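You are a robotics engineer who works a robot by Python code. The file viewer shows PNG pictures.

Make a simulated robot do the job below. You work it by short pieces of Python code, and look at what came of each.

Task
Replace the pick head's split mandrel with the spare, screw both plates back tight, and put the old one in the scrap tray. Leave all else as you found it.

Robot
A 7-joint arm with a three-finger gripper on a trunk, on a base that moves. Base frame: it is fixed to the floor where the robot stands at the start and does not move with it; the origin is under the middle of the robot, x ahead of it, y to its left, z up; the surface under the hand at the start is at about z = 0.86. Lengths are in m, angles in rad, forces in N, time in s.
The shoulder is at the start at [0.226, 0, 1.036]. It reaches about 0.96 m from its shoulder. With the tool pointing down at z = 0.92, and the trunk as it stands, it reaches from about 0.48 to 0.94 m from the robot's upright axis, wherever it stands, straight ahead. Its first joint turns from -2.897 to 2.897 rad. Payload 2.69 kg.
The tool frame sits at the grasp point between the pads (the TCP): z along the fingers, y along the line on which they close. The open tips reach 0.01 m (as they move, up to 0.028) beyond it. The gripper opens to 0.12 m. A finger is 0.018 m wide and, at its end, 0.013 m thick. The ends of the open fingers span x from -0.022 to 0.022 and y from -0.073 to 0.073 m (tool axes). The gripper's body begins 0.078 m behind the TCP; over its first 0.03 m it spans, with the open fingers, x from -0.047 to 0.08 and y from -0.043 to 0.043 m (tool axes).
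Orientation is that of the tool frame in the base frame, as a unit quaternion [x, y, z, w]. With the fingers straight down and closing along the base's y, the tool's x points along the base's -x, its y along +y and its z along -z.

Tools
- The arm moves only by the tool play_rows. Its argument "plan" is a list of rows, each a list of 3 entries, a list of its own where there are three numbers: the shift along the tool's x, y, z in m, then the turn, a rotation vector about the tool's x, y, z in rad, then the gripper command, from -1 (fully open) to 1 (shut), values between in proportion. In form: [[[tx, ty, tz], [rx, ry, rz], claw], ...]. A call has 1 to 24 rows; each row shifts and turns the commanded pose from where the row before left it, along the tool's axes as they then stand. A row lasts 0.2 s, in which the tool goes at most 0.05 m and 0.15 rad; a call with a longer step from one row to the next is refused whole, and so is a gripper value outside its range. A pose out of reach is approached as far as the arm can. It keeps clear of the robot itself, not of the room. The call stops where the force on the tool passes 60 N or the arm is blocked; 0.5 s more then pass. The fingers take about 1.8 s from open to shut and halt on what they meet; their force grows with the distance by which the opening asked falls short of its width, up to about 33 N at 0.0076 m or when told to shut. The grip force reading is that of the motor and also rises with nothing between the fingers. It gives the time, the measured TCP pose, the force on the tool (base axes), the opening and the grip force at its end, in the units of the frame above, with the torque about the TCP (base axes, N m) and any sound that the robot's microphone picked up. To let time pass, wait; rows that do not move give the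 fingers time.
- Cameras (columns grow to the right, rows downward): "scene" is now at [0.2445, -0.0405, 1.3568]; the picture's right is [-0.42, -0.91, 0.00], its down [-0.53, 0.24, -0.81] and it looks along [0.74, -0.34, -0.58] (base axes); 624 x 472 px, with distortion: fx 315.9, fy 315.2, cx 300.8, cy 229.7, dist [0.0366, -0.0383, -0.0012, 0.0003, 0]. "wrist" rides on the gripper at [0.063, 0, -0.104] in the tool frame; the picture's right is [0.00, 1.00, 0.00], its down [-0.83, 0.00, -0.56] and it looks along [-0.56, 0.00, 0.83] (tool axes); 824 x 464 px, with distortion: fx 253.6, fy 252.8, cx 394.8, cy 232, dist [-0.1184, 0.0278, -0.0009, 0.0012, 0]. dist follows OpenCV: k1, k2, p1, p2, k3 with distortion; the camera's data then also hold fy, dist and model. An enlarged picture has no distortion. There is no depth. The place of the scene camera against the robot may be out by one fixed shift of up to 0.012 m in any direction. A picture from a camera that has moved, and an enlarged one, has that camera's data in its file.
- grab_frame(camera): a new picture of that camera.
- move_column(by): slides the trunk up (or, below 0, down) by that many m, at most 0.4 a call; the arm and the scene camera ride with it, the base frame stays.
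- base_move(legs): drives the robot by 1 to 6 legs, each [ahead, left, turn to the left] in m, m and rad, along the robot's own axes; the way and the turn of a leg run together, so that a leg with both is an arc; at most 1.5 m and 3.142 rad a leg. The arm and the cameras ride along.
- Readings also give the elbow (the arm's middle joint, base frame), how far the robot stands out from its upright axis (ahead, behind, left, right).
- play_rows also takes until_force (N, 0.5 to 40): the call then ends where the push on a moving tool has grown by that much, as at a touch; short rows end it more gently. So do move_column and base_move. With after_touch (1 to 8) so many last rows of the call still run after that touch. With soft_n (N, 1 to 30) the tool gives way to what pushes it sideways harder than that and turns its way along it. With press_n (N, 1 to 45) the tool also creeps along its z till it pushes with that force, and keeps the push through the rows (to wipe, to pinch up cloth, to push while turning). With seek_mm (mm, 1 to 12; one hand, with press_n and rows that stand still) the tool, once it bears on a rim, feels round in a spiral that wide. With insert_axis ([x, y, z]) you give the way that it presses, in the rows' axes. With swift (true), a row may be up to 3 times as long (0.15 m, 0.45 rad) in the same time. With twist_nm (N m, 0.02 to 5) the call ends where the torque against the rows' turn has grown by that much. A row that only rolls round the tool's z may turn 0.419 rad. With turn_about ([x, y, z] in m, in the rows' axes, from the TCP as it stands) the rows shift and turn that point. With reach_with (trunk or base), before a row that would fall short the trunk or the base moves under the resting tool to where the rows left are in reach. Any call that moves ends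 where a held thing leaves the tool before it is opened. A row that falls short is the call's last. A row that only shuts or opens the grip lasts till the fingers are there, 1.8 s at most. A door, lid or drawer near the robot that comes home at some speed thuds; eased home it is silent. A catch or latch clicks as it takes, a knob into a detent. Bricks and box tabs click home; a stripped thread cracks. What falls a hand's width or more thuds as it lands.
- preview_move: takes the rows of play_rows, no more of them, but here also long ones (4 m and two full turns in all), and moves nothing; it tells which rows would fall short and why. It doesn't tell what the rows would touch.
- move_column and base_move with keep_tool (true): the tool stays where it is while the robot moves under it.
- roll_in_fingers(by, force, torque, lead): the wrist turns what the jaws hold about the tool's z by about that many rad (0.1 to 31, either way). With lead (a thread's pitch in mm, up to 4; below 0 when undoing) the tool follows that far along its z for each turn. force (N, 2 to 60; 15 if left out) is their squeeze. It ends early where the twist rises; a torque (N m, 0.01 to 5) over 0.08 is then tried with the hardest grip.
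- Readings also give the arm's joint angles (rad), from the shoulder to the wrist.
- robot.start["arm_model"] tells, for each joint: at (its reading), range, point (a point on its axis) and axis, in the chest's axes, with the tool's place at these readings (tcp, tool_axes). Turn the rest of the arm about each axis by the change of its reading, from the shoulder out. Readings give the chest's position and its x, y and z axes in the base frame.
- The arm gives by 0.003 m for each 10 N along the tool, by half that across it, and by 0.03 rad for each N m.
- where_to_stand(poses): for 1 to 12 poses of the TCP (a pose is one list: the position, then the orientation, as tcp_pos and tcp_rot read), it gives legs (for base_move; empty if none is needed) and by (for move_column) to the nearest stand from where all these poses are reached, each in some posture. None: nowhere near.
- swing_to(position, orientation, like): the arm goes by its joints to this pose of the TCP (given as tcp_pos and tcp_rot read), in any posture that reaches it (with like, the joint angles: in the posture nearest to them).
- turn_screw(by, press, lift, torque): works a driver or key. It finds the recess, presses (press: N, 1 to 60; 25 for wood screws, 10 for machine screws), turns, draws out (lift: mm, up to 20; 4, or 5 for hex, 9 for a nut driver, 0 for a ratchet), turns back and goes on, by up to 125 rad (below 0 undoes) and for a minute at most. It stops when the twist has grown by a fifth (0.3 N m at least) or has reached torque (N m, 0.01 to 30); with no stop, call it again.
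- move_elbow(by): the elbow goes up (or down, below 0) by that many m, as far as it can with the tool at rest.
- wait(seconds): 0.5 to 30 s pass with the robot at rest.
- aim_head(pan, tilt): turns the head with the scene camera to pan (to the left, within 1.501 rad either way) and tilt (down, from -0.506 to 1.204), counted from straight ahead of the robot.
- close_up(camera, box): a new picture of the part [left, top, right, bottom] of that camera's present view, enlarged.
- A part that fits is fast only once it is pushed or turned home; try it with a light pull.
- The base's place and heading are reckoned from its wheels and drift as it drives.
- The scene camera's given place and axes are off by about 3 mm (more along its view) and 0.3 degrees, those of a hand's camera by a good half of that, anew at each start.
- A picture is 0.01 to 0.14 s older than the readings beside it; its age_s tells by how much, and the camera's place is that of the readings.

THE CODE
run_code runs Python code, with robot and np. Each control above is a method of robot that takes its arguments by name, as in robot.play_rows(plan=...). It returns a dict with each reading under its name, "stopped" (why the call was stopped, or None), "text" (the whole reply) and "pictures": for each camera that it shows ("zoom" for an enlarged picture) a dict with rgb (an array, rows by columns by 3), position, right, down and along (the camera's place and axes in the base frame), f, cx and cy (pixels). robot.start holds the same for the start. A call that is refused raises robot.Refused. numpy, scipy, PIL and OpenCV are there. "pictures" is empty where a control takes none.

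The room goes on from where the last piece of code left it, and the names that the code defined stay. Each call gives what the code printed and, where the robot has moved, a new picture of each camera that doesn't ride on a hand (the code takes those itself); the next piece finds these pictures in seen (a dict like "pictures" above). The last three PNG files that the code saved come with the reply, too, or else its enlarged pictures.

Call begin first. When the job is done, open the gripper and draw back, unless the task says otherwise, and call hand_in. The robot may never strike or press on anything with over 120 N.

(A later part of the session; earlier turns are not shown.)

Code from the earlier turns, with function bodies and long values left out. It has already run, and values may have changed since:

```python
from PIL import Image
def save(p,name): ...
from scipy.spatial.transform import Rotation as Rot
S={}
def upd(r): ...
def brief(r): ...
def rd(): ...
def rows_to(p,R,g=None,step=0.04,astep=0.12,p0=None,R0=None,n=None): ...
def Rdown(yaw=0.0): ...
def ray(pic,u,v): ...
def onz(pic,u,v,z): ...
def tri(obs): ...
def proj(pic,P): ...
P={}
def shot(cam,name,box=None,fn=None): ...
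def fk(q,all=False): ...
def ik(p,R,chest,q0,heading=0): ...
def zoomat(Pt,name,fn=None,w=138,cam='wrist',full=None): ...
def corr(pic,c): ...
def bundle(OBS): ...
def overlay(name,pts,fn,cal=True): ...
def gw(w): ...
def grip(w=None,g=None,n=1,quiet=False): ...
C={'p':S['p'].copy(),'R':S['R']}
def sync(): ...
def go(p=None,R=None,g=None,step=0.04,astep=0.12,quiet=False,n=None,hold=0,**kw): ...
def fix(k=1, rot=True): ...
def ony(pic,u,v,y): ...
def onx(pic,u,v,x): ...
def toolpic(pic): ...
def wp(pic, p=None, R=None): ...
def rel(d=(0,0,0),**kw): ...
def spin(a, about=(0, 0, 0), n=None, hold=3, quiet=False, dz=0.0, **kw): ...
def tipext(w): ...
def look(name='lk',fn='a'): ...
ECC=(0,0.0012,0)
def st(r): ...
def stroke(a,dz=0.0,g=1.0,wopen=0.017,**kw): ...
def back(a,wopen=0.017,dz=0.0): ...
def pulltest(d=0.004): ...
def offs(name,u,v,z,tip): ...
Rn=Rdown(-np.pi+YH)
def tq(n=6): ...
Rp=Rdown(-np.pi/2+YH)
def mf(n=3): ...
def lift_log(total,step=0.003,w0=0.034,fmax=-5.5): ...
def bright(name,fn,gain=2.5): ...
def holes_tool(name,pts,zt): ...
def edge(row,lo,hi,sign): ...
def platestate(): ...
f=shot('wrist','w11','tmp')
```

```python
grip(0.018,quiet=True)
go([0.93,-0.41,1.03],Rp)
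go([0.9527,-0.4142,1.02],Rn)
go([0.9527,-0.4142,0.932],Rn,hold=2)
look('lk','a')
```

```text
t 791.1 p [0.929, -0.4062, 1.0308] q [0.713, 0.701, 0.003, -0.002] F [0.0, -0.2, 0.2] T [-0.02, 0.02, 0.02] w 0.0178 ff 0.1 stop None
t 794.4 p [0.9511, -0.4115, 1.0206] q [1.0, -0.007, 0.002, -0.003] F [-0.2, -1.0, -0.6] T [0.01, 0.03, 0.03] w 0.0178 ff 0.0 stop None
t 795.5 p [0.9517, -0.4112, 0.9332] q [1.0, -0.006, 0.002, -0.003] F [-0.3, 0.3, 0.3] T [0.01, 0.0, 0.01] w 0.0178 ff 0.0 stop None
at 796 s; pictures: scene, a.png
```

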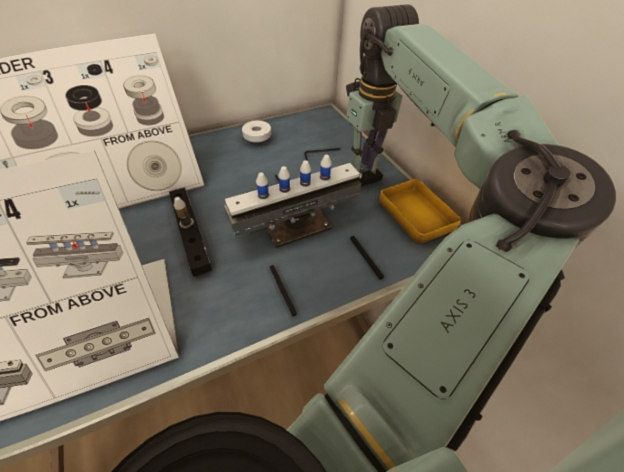

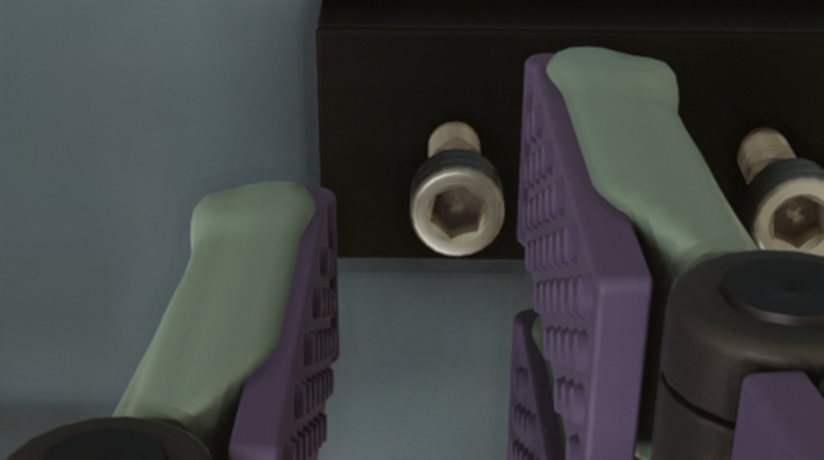

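```python
GP=np.array([0.0008,0.0011])
d=offs('lk',457,211,0.8965,GP)
rel(d+[0,0,0.9145-S['p'][2]],step=0.004,hold=2)
look('lk','a')
```

```text
target in tool [0.0029 0.0031 0.0367] move [ 0.0021 -0.002  -0.    ] world [ 0.9547 -0.4141  0.8965]
t 797.0 p [0.9535, -0.4129, 0.9136] q [1.0, -0.006, 0.002, -0.003] F [0.6, 0.3, -0.1] T [0.0, -0.02, 0.01] w 0.0178 ff 0.1 stop None
at 797 s; pictures: scene, a.png
```

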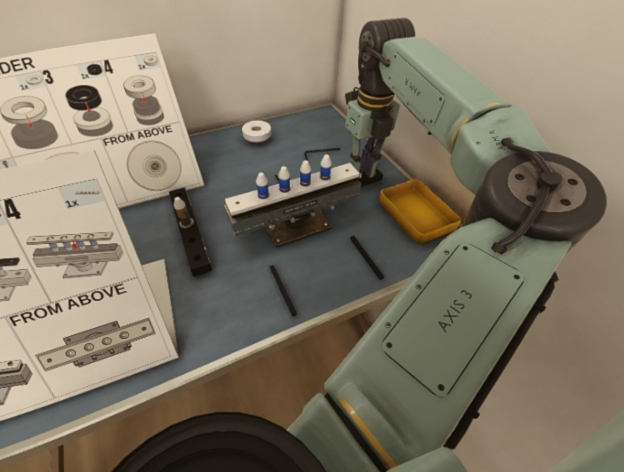

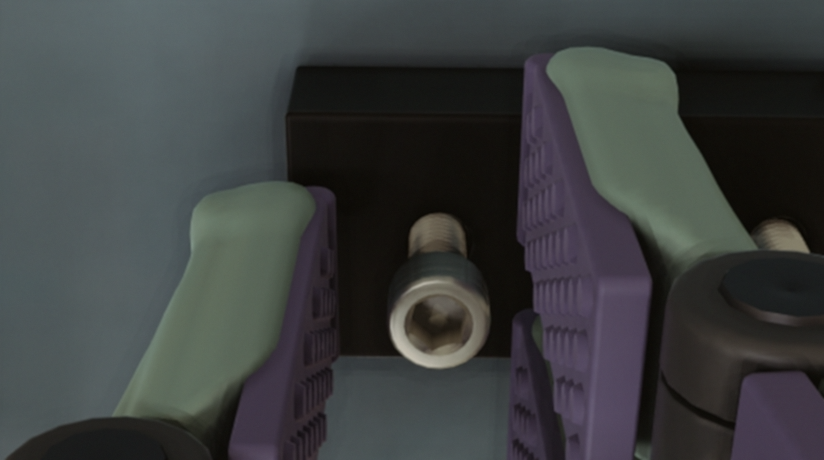

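```python
d=offs('lk',439,322,0.8965,GP)
grip(g=1.0,n=2);print(mf())
r=rel([0,0,0.024],step=0.002,until_force=5)
rel([0,0,0.01],hold=1)
shot('wrist','hz',[355,150,433,194],'a');look('lk','b');shot('scene','c',[340,135,410,195])
```

```text
target in tool [0.0003 0.001  0.0171] move [-0.0005  0.0001 -0.    ] world [ 0.9539 -0.4138  0.8965]
t 798.2 p [0.9535, -0.413, 0.9135] q [1.0, -0.006, 0.002, -0.003] F [0.9, 0.2, 0.6] T [-0.01, 0.01, 0.01] w 0.0063 ff 32.6 stop None
[-0.21  0.31 -0.09]
t 801.8 p [0.9536, -0.4135, 0.9371] q [1.0, -0.006, 0.002, -0.003] F [-1.3, 0.1, 0.3] T [-0.04, 0.02, -0.02] w 0.0063 ff 32.8 stop None
t 802.4 p [0.9542, -0.4143, 0.948] q [1.0, -0.006, 0.002, -0.003] F [-0.3, -0.4, -0.5] T [0.0, -0.01, 0.0] w 0.0063 ff 32.0 stop None
at 802 s; pictures: scene, a.png, b.png, c.png
```

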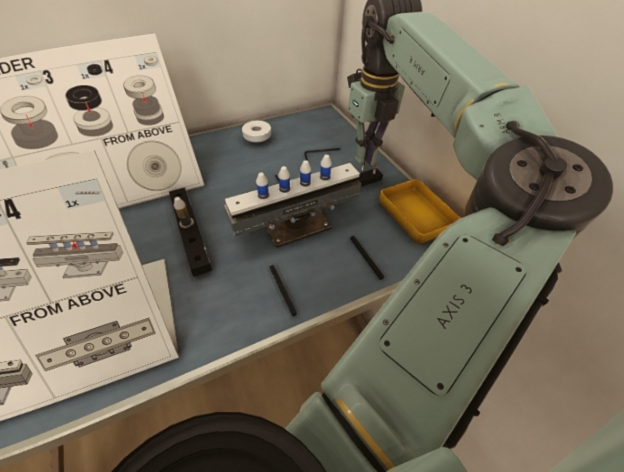

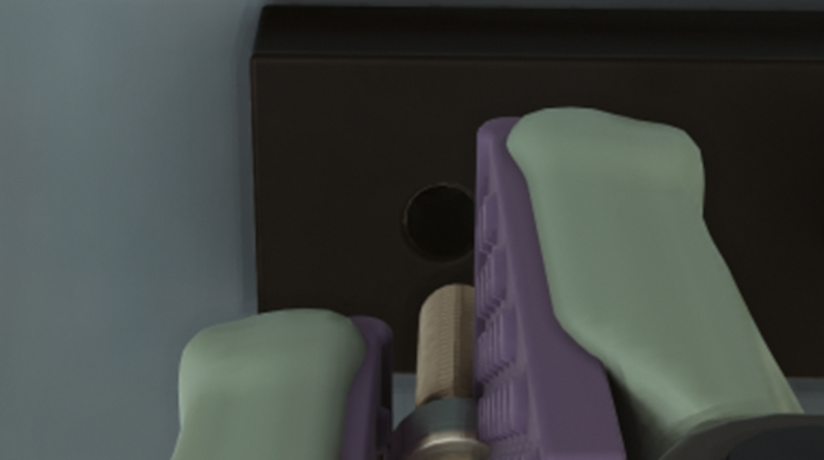

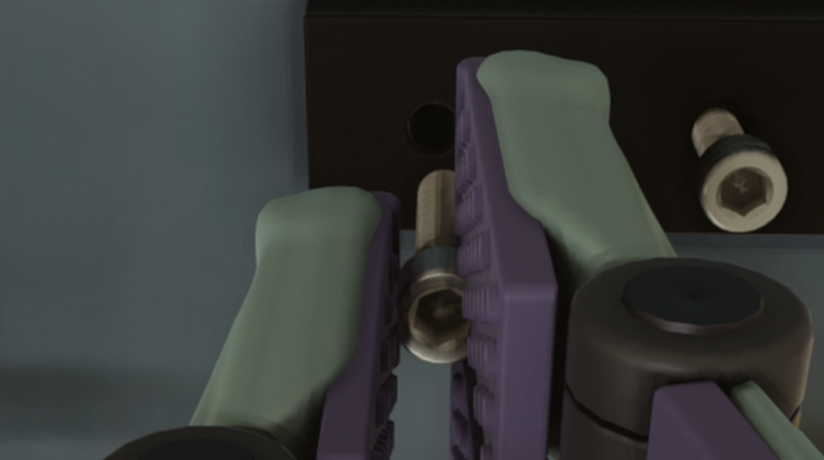

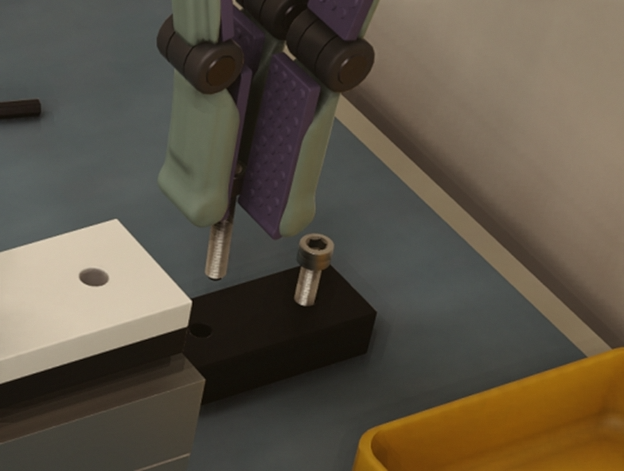

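```python
def tipfrom(name,u,v,zt):
    # near edge of the tip in the picture -> tip centre (reference: straight screw at (446,251), 0.0545)
    tp=toolpic(P[name]);ref=onz(tp,446,251,0.0545);now=onz(tp,u,v,zt)
    t=np.array([0.0005,0.0010,zt]);t[:2]+=(now-ref)[:2];return t
TIP=tipfrom('hz',457,284,0.053);HEAD=np.array([0.0005,0.0011,0.020]);print(TIP)
def upright(TIP,HEAD,R):
    a=(TIP-HEAD)/np.linalg.norm(TIP-HEAD);ax=np.cross(a,[0,0,1.]);return R*Rot.from_rotvec(ax/np.linalg.norm(ax)*np.arcsin(np.linalg.norm(ax)))
Ri=upright(TIP,HEAD,Rn);print(Ri.apply(TIP-HEAD))
SRh=np.array([0.8988,-0.3348,0.9605])
go([0.954,-0.414,1.05],Rn,step=0.02)
go(SRh+[0,0,0.035]-Ri.apply(TIP),Ri,step=0.02)
go(SRh+[0,0,0.010]-Ri.apply(TIP),Ri,step=0.006,hold=2)
shot('wrist','hz',[355,150,433,194],'a');shot('scene','b',[315,140,385,200])
```

```text
[-0.0016  0.0018  0.053 ]
[-0.     -0.     -0.0331]
t 804.1 p [0.9525, -0.4101, 1.0504] q [1.0, -0.006, 0.002, -0.003] F [-0.4, 0.1, -0.8] T [-0.04, 0.02, 0.0] w 0.0063 ff 32.5 stop None
t 805.7 p [0.8958, -0.3303, 1.0471] q [0.999, -0.006, 0.033, -0.012] F [-0.3, -0.4, -0.2] T [-0.02, 0.03, 0.02] w 0.0063 ff 32.6 stop None
t 807.1 p [0.896, -0.332, 1.0234] q [0.999, -0.006, 0.033, -0.012] F [0.0, 0.2, -0.2] T [0.01, 0.0, 0.03] w 0.0063 ff 33.1 stop None
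at 807 s; pictures: scene, a.png, b.png
```

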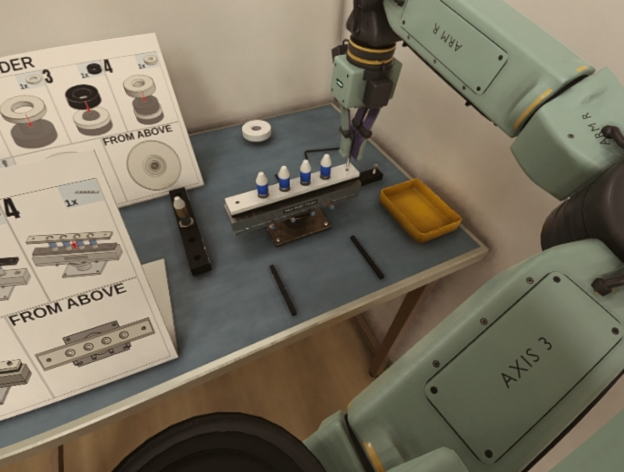

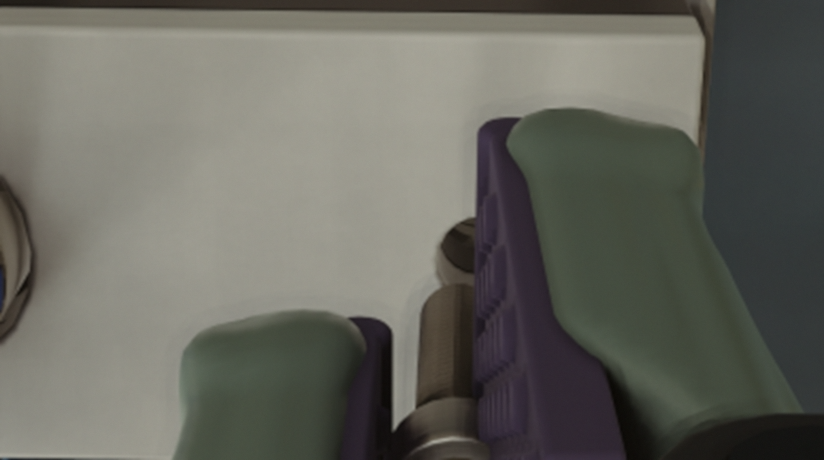

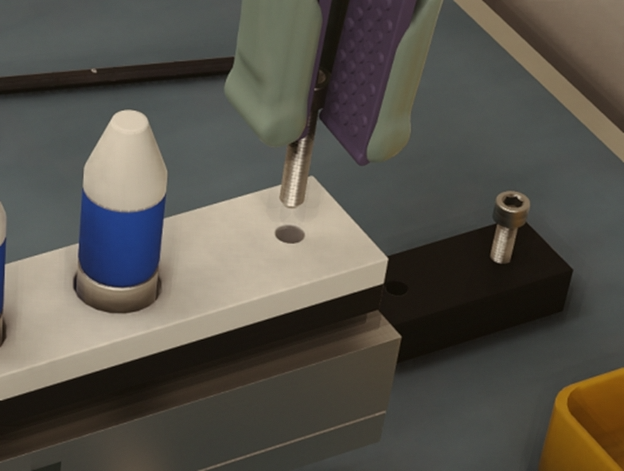

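```python
def aim(name,u,v,z,TIP):
    h=onz(wp(P[name]),u,v,z);t=S['p']+S['R'].apply(TIP);print('hole',h,'tip',t,'diff',h-t);return h-t
d=aim('hz',479,260,0.9605,TIP)
rel(d+[0,0,0.002],step=0.003,hold=2)
shot('wrist','hz',[355,150,433,194],'a');shot('scene','b',[330,155,370,185])
```

```text
hole [ 0.8992 -0.3343  0.9605] tip [ 0.8979 -0.3326  0.9704] diff [ 0.0013 -0.0018 -0.0099]
t 808.2 p [0.8972, -0.3343, 1.0157] q [0.999, -0.006, 0.033, -0.011] F [-0.1, 0.0, -0.1] T [0.0, 0.0, 0.0] w 0.0063 ff 32.4 stop None
at 808 s; pictures: scene, a.png, b.png
```

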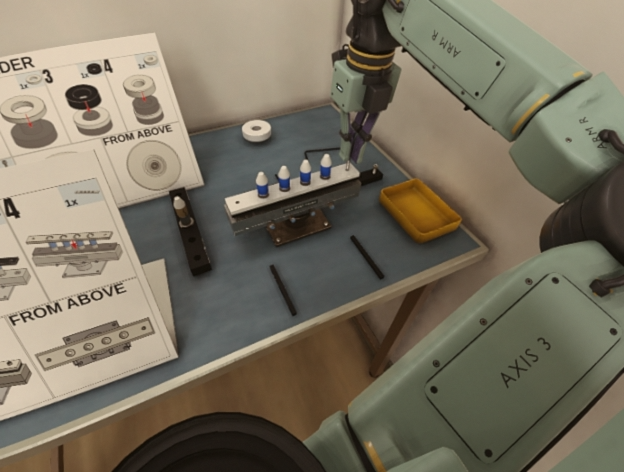

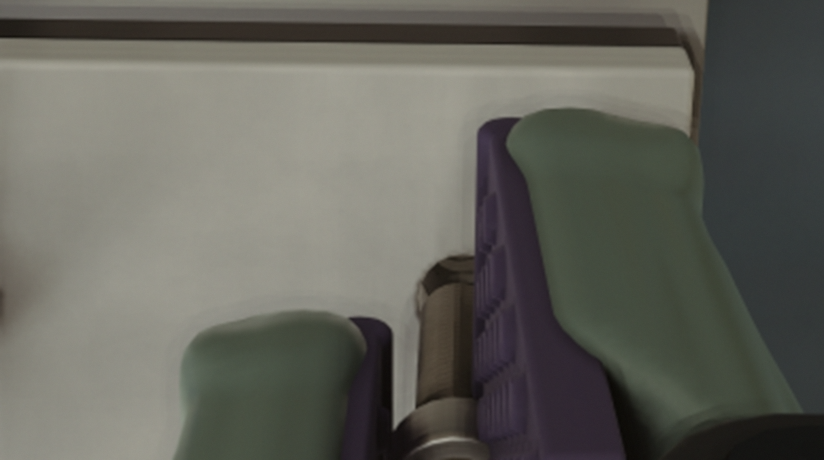

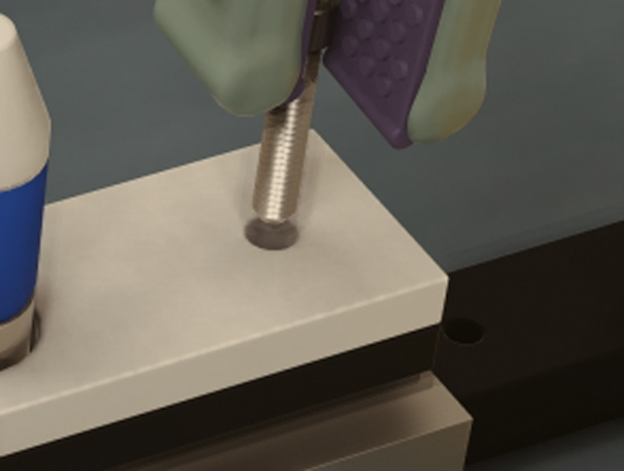

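```python
d=aim('hz',462,299,0.9605,TIP)
rel([d[0],d[1],0],hold=1)
r=rel([0,0,-0.024],step=0.001,until_force=3);print(mf(),S['p']+S['R'].apply(TIP))
look('lk','a');shot('scene','b',[330,155,370,185])
```

```text
hole [ 0.8997 -0.3354  0.9605] tip [ 0.8991 -0.335   0.9627] diff [ 0.0006 -0.0005 -0.0022]
t 808.7 p [0.897, -0.3346, 1.0163] q [0.999, -0.006, 0.033, -0.011] F [-0.4, 0.0, -0.7] T [-0.03, -0.01, 0.01] w 0.0063 ff 32.6 stop None
t 814.4 p [0.8966, -0.3324, 0.992] q [0.999, -0.006, 0.033, -0.011] F [-1.1, -0.1, 0.1] T [0.0, -0.01, -0.01] w 0.0063 ff 32.4 stop None
[ 0.29 -0.04  0.32] [ 0.8984 -0.3332  0.939 ]
at 815 s; pictures: scene, a.png, b.png
```

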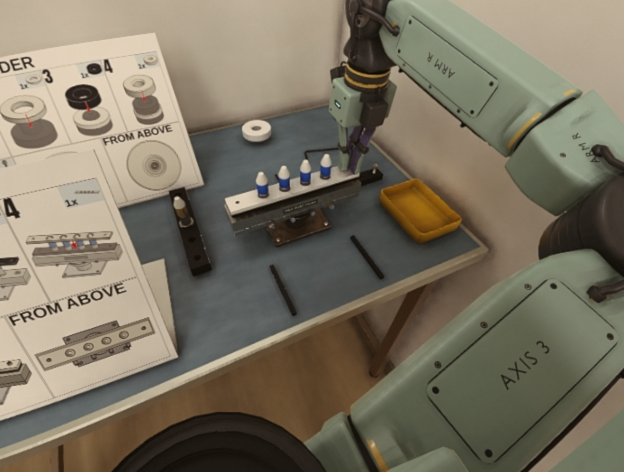

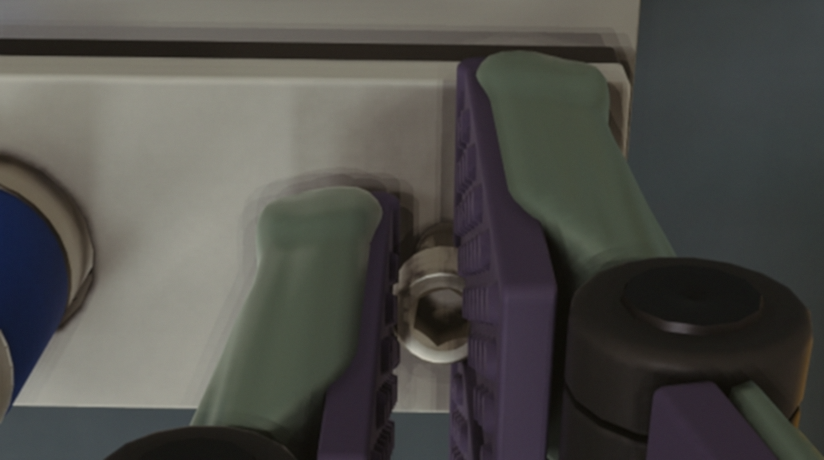

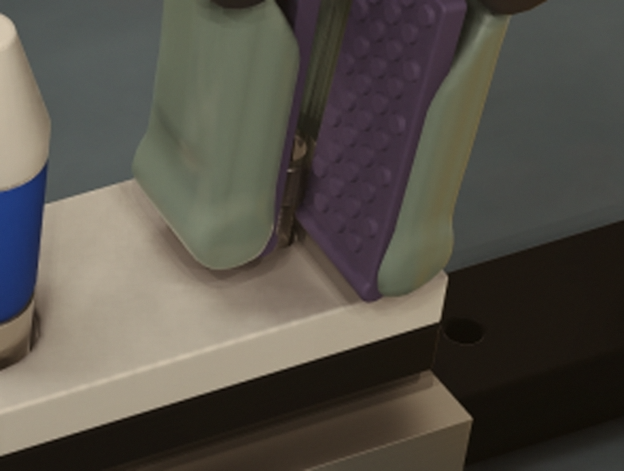

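```python
r=rel([0.0003,-0.0007,-0.007],step=0.0005,until_force=2.5);print(mf(),S['p']+S['R'].apply(TIP))
grip(0.018,n=2)
rel([0,0,0.004],hold=1)
go([0.8990,-0.3338,0.995],Rn,hold=2)
look('lk','a');shot('scene','b',[330,155,370,185])
```

```text
t 817.1 p [0.8973, -0.3337, 0.9882] q [0.999, -0.006, 0.033, -0.011] F [0.0, 0.1, 0.5] T [-0.03, 0.06, -0.02] w 0.0063 ff 32.5 stop stopped in row 8: the force on the tool changed by as much as was asked; the commanded pose now lies on the row's line, as far along as the tool got
[0.43 0.75 0.6 ] [ 0.8991 -0.3344  0.9352]
t 818.8 p [0.8972, -0.3328, 0.9887] q [0.999, -0.007, 0.032, -0.011] F [-0.5, 1.3, 1.8] T [0.04, 0.07, -0.01] w 0.0179 ff 0.0 stop None
t 819.4 p [0.8965, -0.3338, 0.9917] q [0.999, -0.006, 0.033, -0.011] F [-0.1, -0.2, 0.1] T [-0.01, 0.01, 0.01] w 0.0179 ff 0.1 stop None
t 820.1 p [0.8992, -0.3335, 0.9946] q [1.0, -0.01, 0.0, -0.001] F [0.9, 0.1, -0.3] T [-0.01, -0.02, 0.01] w 0.0179 ff 0.1 stop None
at 820 s; pictures: scene, a.png, b.png
```

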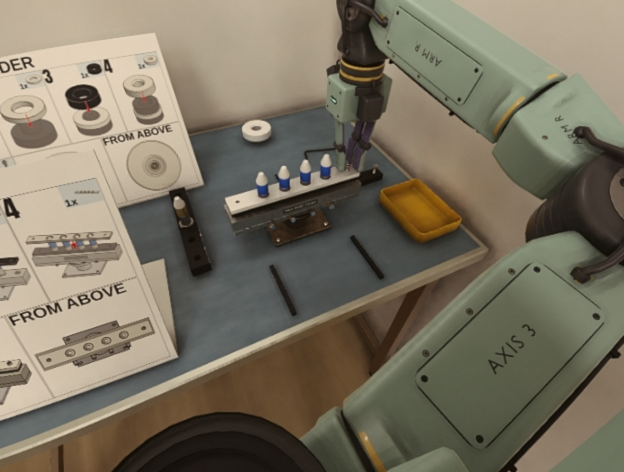

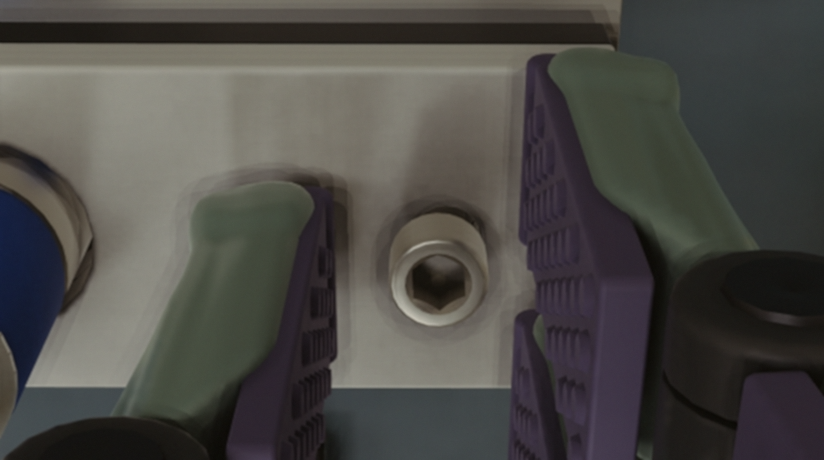

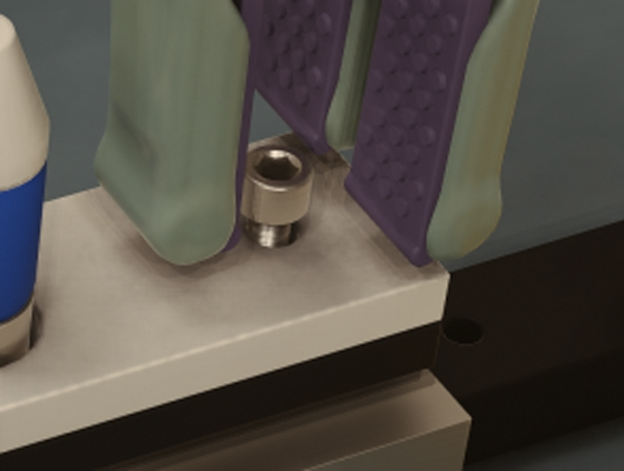

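```python
d=offs('lk',438,283,0.9715,GP)
rel(d+[0,0,0.9905-S['p'][2]],hold=2)
spin(-1.57,about=ECC,n=11,hold=0,quiet=True)
def push(d): 
    r=upd(robot.play_rows(plan=[[[0,0,d],[0,0,0],S['g']],[[0,0,0],[0,0,0],S['g']]]));C['p']=C['p']+C['R'].apply([0,0,d]);return r
for i in range(4):
    r=grip(g=1.0,n=2,quiet=True);s0=st(r)
    if i<2: r=push(0.0012);s0+=' pushed '+st(r)
    r=spin(3.14,about=ECC,n=22,hold=0,dz=0.0005,quiet=True,twist_nm=0.15);print(s0,'| turned',st(r),r['stopped'] or '')
    if r['stopped']: break
    if i in(1,3): pulltest()
    back(-3.14,dz=-0.0003-(0.0012 if i<2 else 0))
if not r['stopped']: spin(1.57,about=ECC,n=11,hold=0)
look('lk','a');shot('scene','b',[330,155,370,185])
```

```text
target in tool [0.0014 0.001  0.0231] move [0.0006 0.0001 0.    ] world [ 0.9005 -0.3344  0.9715]
t 820.8 p [0.8995, -0.3336, 0.9904] q [1.0, -0.011, 0.001, -0.001] F [-0.8, -0.4, -0.5] T [0.01, 0.0, 0.04] w 0.0179 ff 0.1 stop None
z 0.9903 F [-1.5, 0.9, 0.2] Tz 0.00 w 0.0068 pushed z 0.9903 F [-2.4, 0.6, 1.4] Tz -0.01 w 0.0068 | turned z 0.9901 F [-2.2, 0.9, 2.7] Tz -0.02 w 0.0065 
z 0.9900 F [-2.3, 1.0, -0.5] Tz -0.02 w 0.0064 pushed z 0.9901 F [-2.9, 1.6, 1.6] Tz 0.00 w 0.0064 | turned z 0.9894 F [0.4, 0.2, 3.6] Tz 0.05 w 0.0052 
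  pull: dz 0.0000 F [-1.07, 1.12, -9.67]
z 0.9915 F [-2.5, 2.4, 0.1] Tz -0.04 w 0.0052 | turned z 0.9930 F [-0.7, -1.0, -0.7] Tz 0.00 w 0.0052 
z 0.9919 F [-3.6, 0.9, 0.2] Tz 0.04 w 0.0054 | turned z 0.9927 F [0.7, 0.5, 0.8] Tz -0.02 w 0.0054 
  pull: dz 0.0001 F [-1.81, 1.66, -12.71]
t 878.3 p [0.8998, -0.3333, 0.9919] q [1.0, -0.011, -0.001, -0.001] F [-0.7, -0.5, 0.1] T [-0.05, 0.03, -0.01] w 0.0171 ff 0.0 stop None
at 878 s; pictures: scene, a.png, b.png
```

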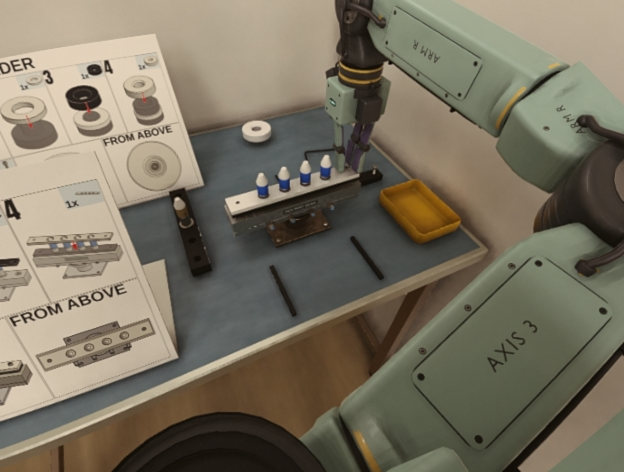

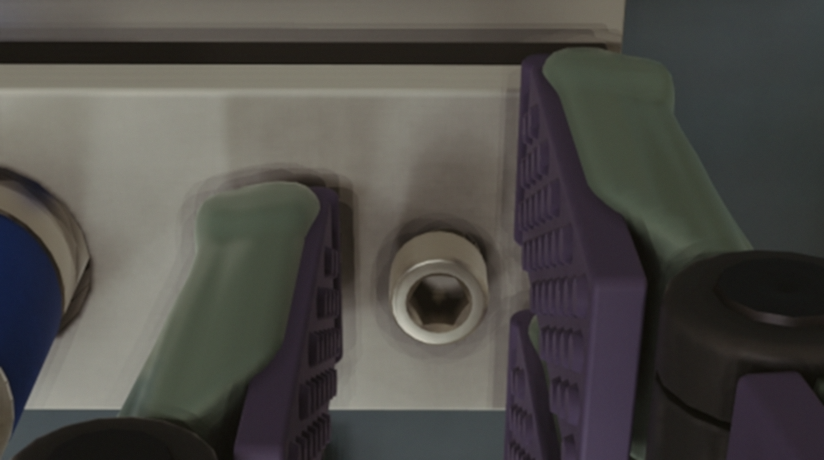

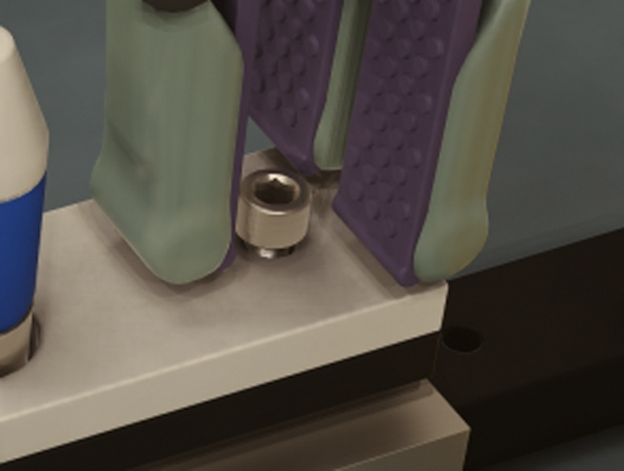

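```python
rel([0,0,0.04],step=0.01)
go([0.9525,-0.4497,1.02],Rn)
go([0.9525,-0.4497,0.932],Rn,hold=2)
look('lk','a')
```

```text
t 879.5 p [0.898, -0.3344, 1.0329] q [1.0, -0.009, 0.0, -0.001] F [-0.1, 0.0, 0.4] T [-0.02, -0.01, -0.02] w 0.0171 ff 0.1 stop None
t 880.8 p [0.9523, -0.4492, 1.0215] q [1.0, -0.01, -0.002, -0.002] F [-0.2, -0.5, 0.0] T [0.01, 0.01, -0.01] w 0.0171 ff 0.0 stop None
t 881.8 p [0.9499, -0.449, 0.9332] q [1.0, -0.009, -0.001, -0.001] F [0.7, 0.3, -0.2] T [0.0, -0.04, 0.01] w 0.0171 ff 0.1 stop None
at 882 s; pictures: scene, a.png
```

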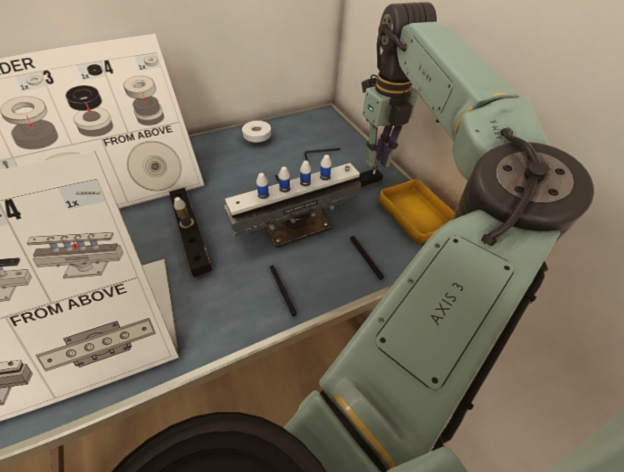

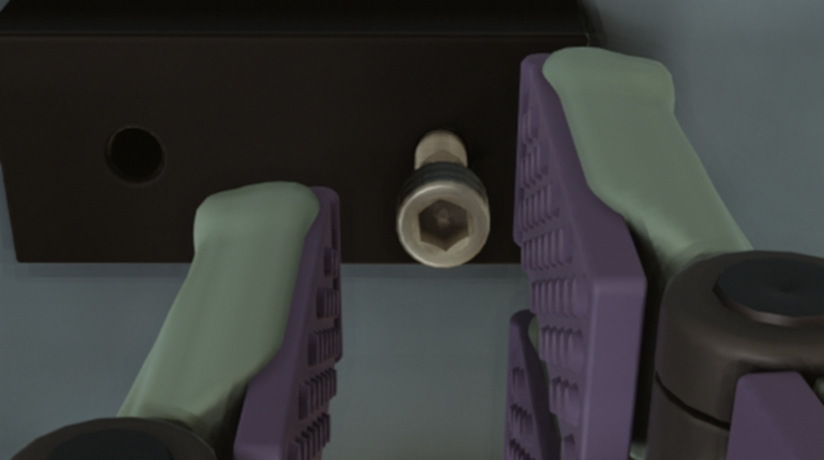

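```python
d=offs('lk',443,223,0.8965,GP)
rel(d+[0,0,0.915-S['p'][2]],step=0.004,hold=2)
look('lk','b')
grip(g=1.0,n=2);print(mf());zg=S['p'][2]
r=rel([0,0,0.024],step=0.002,until_force=5)
rel([0,0,0.01],hold=1)
shot('wrist','hz',[355,150,433,194],'a');shot('scene','c',[340,135,410,195])
```

```text
target in tool [0.0016 0.0016 0.0367] move [ 0.0008 -0.0006 -0.    ] world [ 0.9514 -0.4506  0.8965]
t 883.3 p [0.9531, -0.4507, 0.9168] q [1.0, -0.009, 0.0, -0.002] F [0.0, -0.3, 0.4] T [-0.02, -0.03, 0.02] w 0.0171 ff 0.1 stop None
t 884.7 p [0.9531, -0.4508, 0.9167] q [1.0, -0.009, 0.0, -0.002] F [0.9, -0.1, -0.7] T [0.03, -0.02, 0.01] w 0.0068 ff 32.6 stop None
[ 0.14 -0.28 -0.42]
t 888.4 p [0.9534, -0.451, 0.9394] q [1.0, -0.009, 0.0, -0.002] F [-0.4, -0.8, -0.6] T [0.02, 0.02, -0.03] w 0.0068 ff 32.7 stop None
t 889.3 p [0.9533, -0.4506, 0.951] q [1.0, -0.009, 0.0, -0.002] F [0.5, -0.1, 0.2] T [-0.02, -0.02, 0.01] w 0.0068 ff 32.5 stop None
at 889 s; pictures: scene, b.png, a.png, c.png
```

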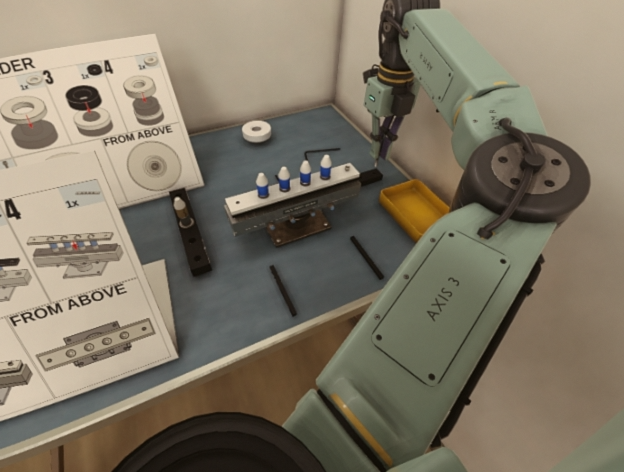

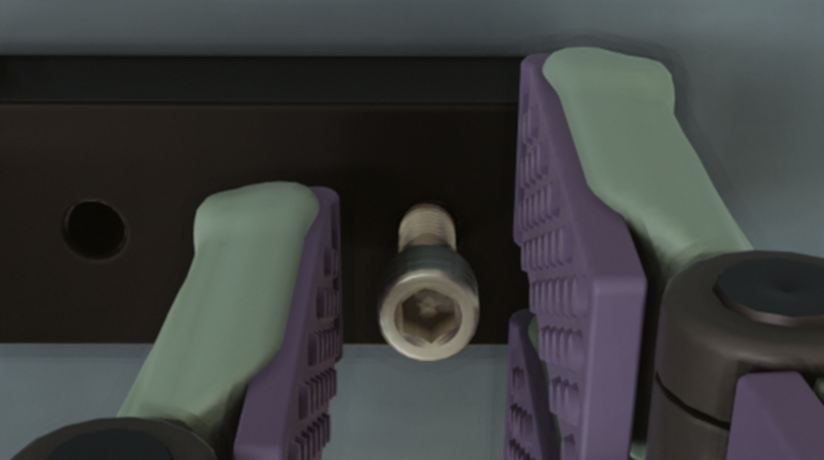

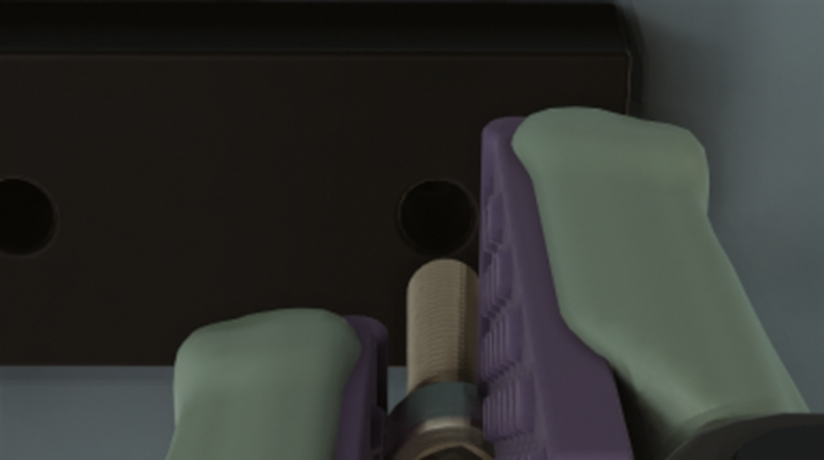

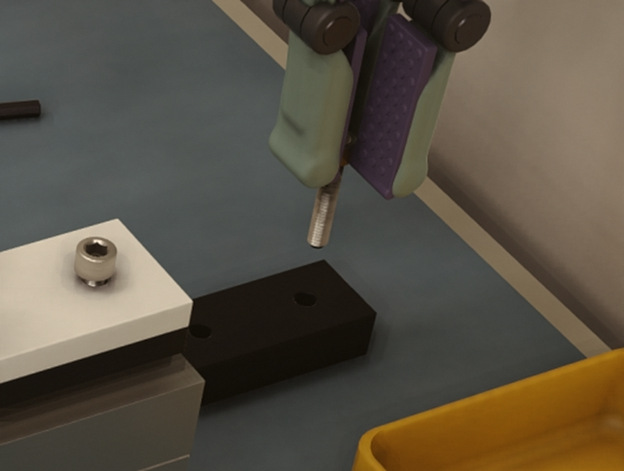

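```python
TIP=tipfrom('hz',444,259,0.0547);HEAD=np.array([0.0005,0.0011,0.0215]);print(TIP)
Ri=upright(TIP,HEAD,Rn)
SLh=np.array([0.9020,-0.1180,0.9605])
go([0.955,-0.45,1.08],Rn,step=0.02)
go([0.955,-0.13,1.08],Rn,step=0.025)
go(SLh+[0,0,0.06]-Ri.apply(TIP),Ri,step=0.02)
go(SLh+[0,0,0.010]-Ri.apply(TIP),Ri,step=0.008,hold=2)
shot('wrist','hz',[355,150,433,194],'a');shot('scene','b',[205,175,265,220])
```

```text
[-0.0002  0.0009  0.0547]
t 891.1 p [0.9547, -0.4503, 1.0832] q [1.0, -0.009, -0.001, -0.002] F [-0.8, 0.2, -0.9] T [0.01, 0.05, 0.0] w 0.0068 ff 32.5 stop None
t 894.1 p [0.9551, -0.1298, 1.0822] q [1.0, -0.009, 0.0, -0.001] F [-0.2, 0.6, -1.4] T [-0.04, -0.01, -0.01] w 0.0068 ff 32.6 stop None
t 895.1 p [0.9005, -0.1172, 1.0781] q [1.0, -0.01, 0.01, 0.005] F [-0.6, -0.4, 0.0] T [0.06, 0.01, -0.02] w 0.0068 ff 32.8 stop None
t 897.0 p [0.9006, -0.1174, 1.029] q [1.0, -0.01, 0.01, 0.005] F [-0.8, 0.1, 0.0] T [0.0, 0.01, 0.02] w 0.0068 ff 32.4 stop None
at 897 s; pictures: scene, a.png, b.png
```

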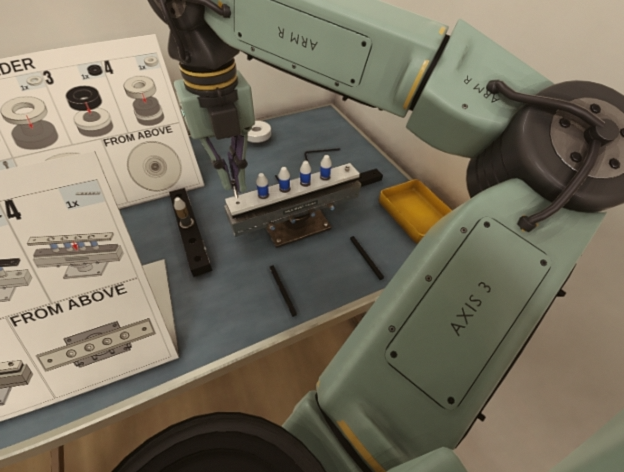

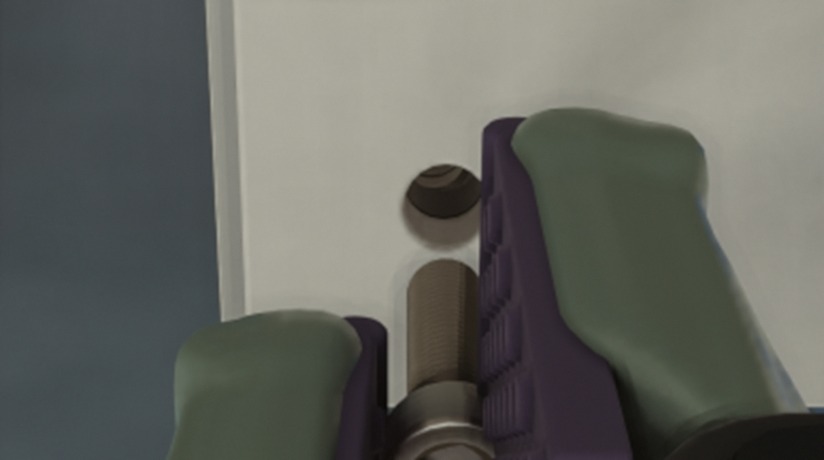

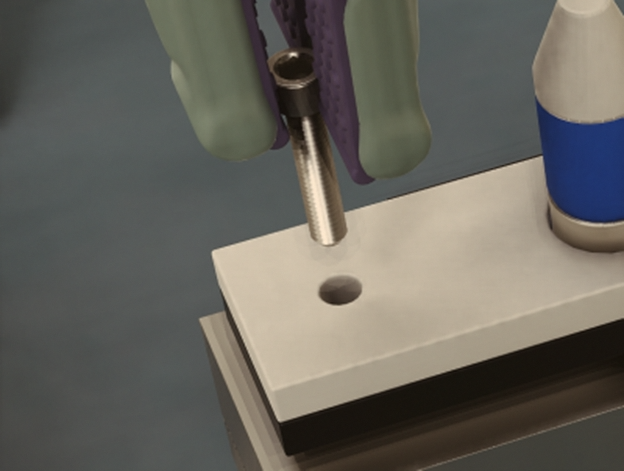

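```python
d=aim('hz',444,207,0.9605,TIP)
rel(d+[0,0,0.002],step=0.003,hold=2)
shot('wrist','hz',[355,150,433,194],'a');shot('scene','b',[217,185,257,215])
```

```text
hole [ 0.9034 -0.1192  0.9605] tip [ 0.9015 -0.1188  0.9743] diff [ 0.0019 -0.0004 -0.0138]
t 898.3 p [0.9027, -0.1184, 1.0158] q [1.0, -0.01, 0.01, 0.005] F [-0.2, -0.4, -0.2] T [0.0, 0.0, 0.01] w 0.0068 ff 32.7 stop None
at 898 s; pictures: scene, a.png, b.png
```

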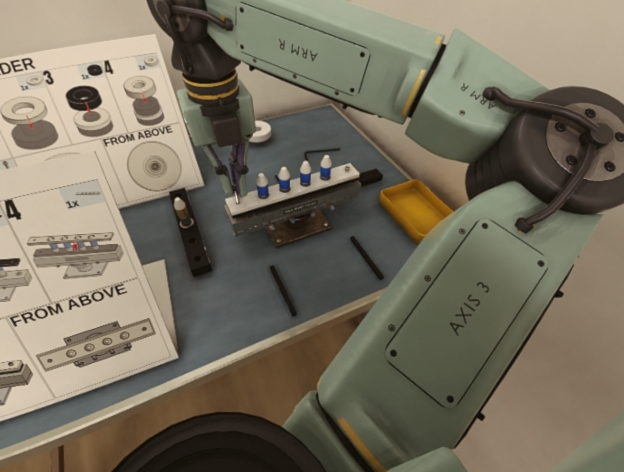

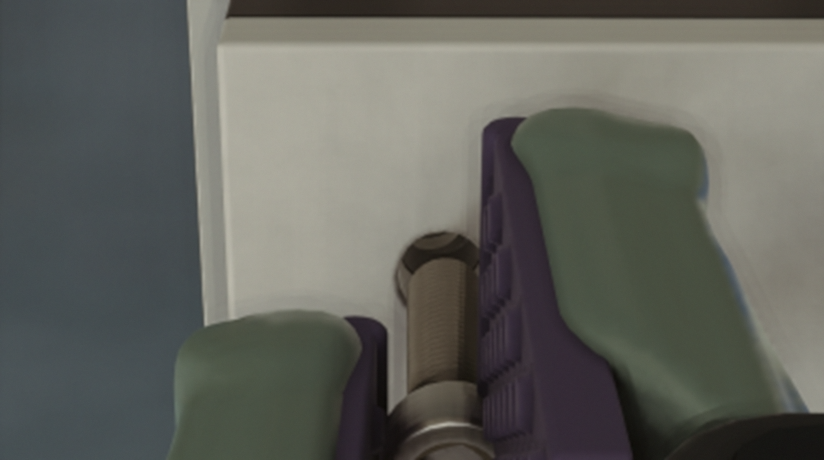

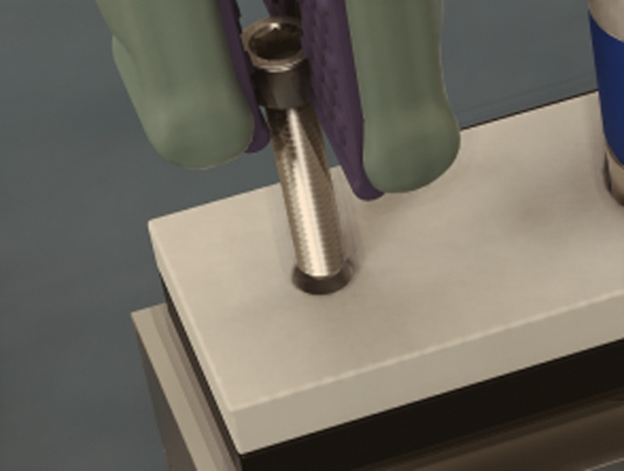

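```python
d=aim('hz',441,276,0.9605,TIP)
rel([d[0]*0.5,d[1]*0.5,0],hold=1)
r=rel([0,0,-0.022],step=0.001,until_force=3);print(mf(),S['p']+S['R'].apply(TIP))
if not r['stopped']:
    r=rel([0,0,-0.008],step=0.0005,until_force=2.5);print(mf(),S['p']+S['R'].apply(TIP))
if (S['p']+S['R'].apply(TIP))[2]<0.938:
    grip(0.018,n=2)
    rel([0,0,0.003],hold=1)
    go([0.9027,-0.1178,0.994],Rn,hold=2)
look('lk','a');shot('scene','b',[217,185,257,215])
```

```text
hole [ 0.9045 -0.1197  0.9605] tip [ 0.9036 -0.1198  0.9611] diff [ 0.0009  0.0001 -0.0006]
t 898.9 p [0.9027, -0.1184, 1.0166] q [1.0, -0.01, 0.01, 0.005] F [-0.5, 0.2, -0.2] T [-0.01, 0.0, 0.02] w 0.0068 ff 33.3 stop None
t 903.6 p [0.9044, -0.118, 0.9995] q [1.0, -0.01, 0.01, 0.005] F [0.3, 0.6, 0.4] T [-0.02, 0.01, -0.04] w 0.0068 ff 33.2 stop stopped in row 21: the force on the tool changed by as much as was asked; the commanded pose now lies on the row's line, as far along as the tool got
[-0.14 -0.22  0.01] [ 0.9039 -0.1184  0.9438]
at 905 s; pictures: scene, a.png, b.png
```

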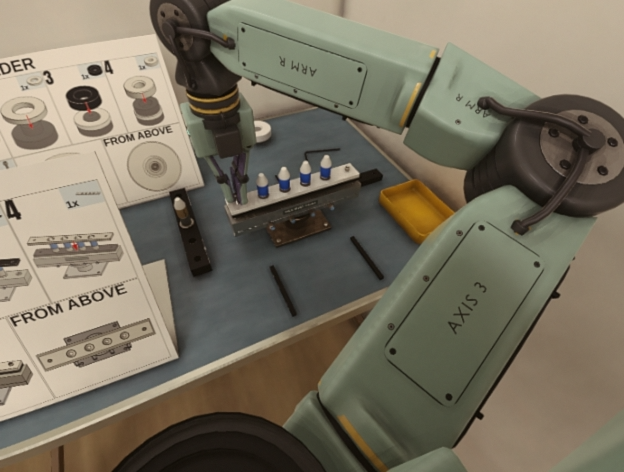

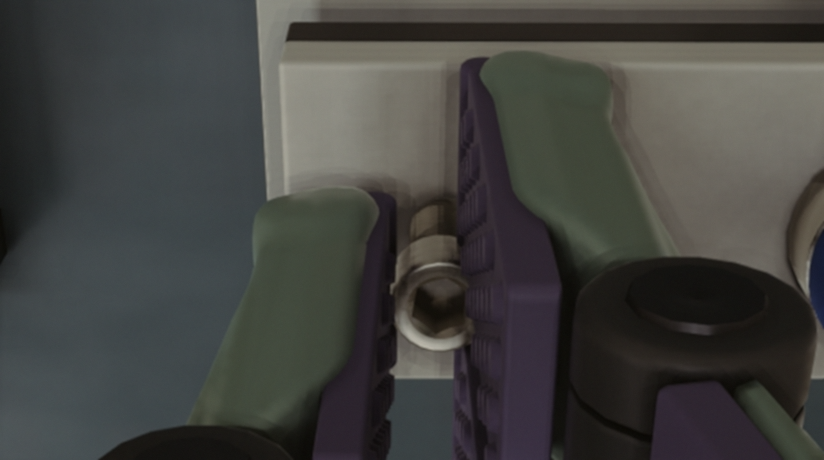

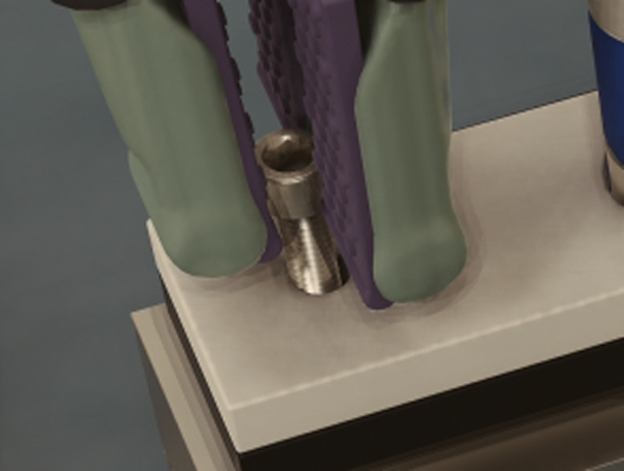

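```python
rel([-0.0014,-0.0003,0.0008],step=0.0005,hold=2);print(mf())
r=rel([0,0,-0.012],step=0.0005,until_force=2.5);print(mf(),S['p']+S['R'].apply(TIP))
look('lk','a');shot('scene','b',[217,185,257,215])
```

```text
t 906.1 p [0.9031, -0.1184, 0.999] q [1.0, -0.01, 0.01, 0.005] F [-0.5, -0.4, -0.5] T [0.03, 0.01, -0.01] w 0.0068 ff 32.3 stop None
[ 0.13 -0.07 -0.25]
t 908.7 p [0.9016, -0.119, 0.9982] q [1.0, -0.01, 0.01, 0.004] F [0.1, 0.9, 0.9] T [0.01, -0.03, -0.01] w 0.0068 ff 32.4 stop stopped in row 7: the force on the tool changed by as much as was asked; the commanded pose now lies on the row's line, as far along as the tool got
[-0.1   0.2   0.22] [ 0.9025 -0.1205  0.9439]
at 909 s; pictures: scene, a.png, b.png
```

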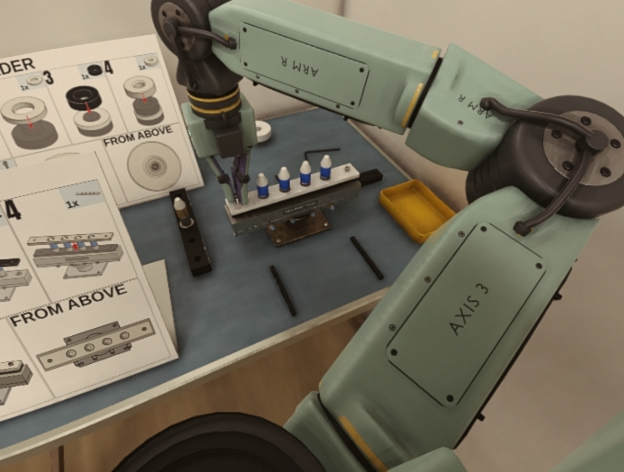

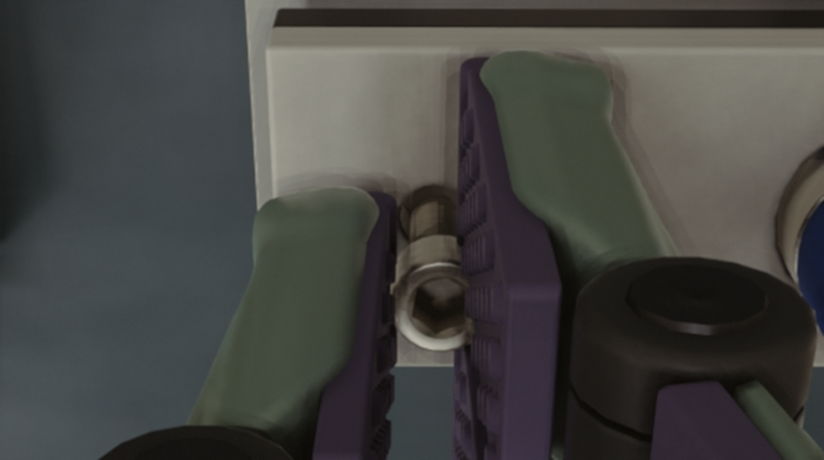

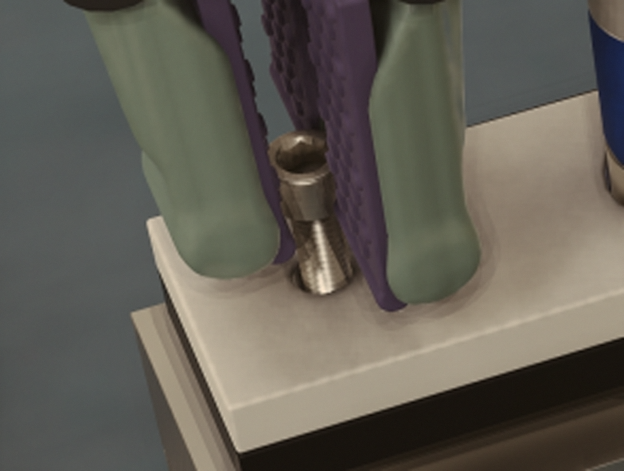

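```python
rel([0,0.0012,0.0012],step=0.0006,hold=2)
shot('wrist','bc',[335,115,473,215],'a')
f=P['t1'];print(P['t1z']['f'])
Image.fromarray(P['t1']['rgb'][110:230,330:470].astype(np.uint8)).resize((840,720),Image.BICUBIC).save('b.png')
```

```text
t 910.4 p [0.9019, -0.1171, 0.9998] q [1.0, -0.01, 0.01, 0.005] F [-0.4, 1.0, 0.5] T [0.01, -0.01, 0.03] w 0.0068 ff 32.2 stop None
1458.7
at 910 s; pictures: scene, a.png, b.png
```

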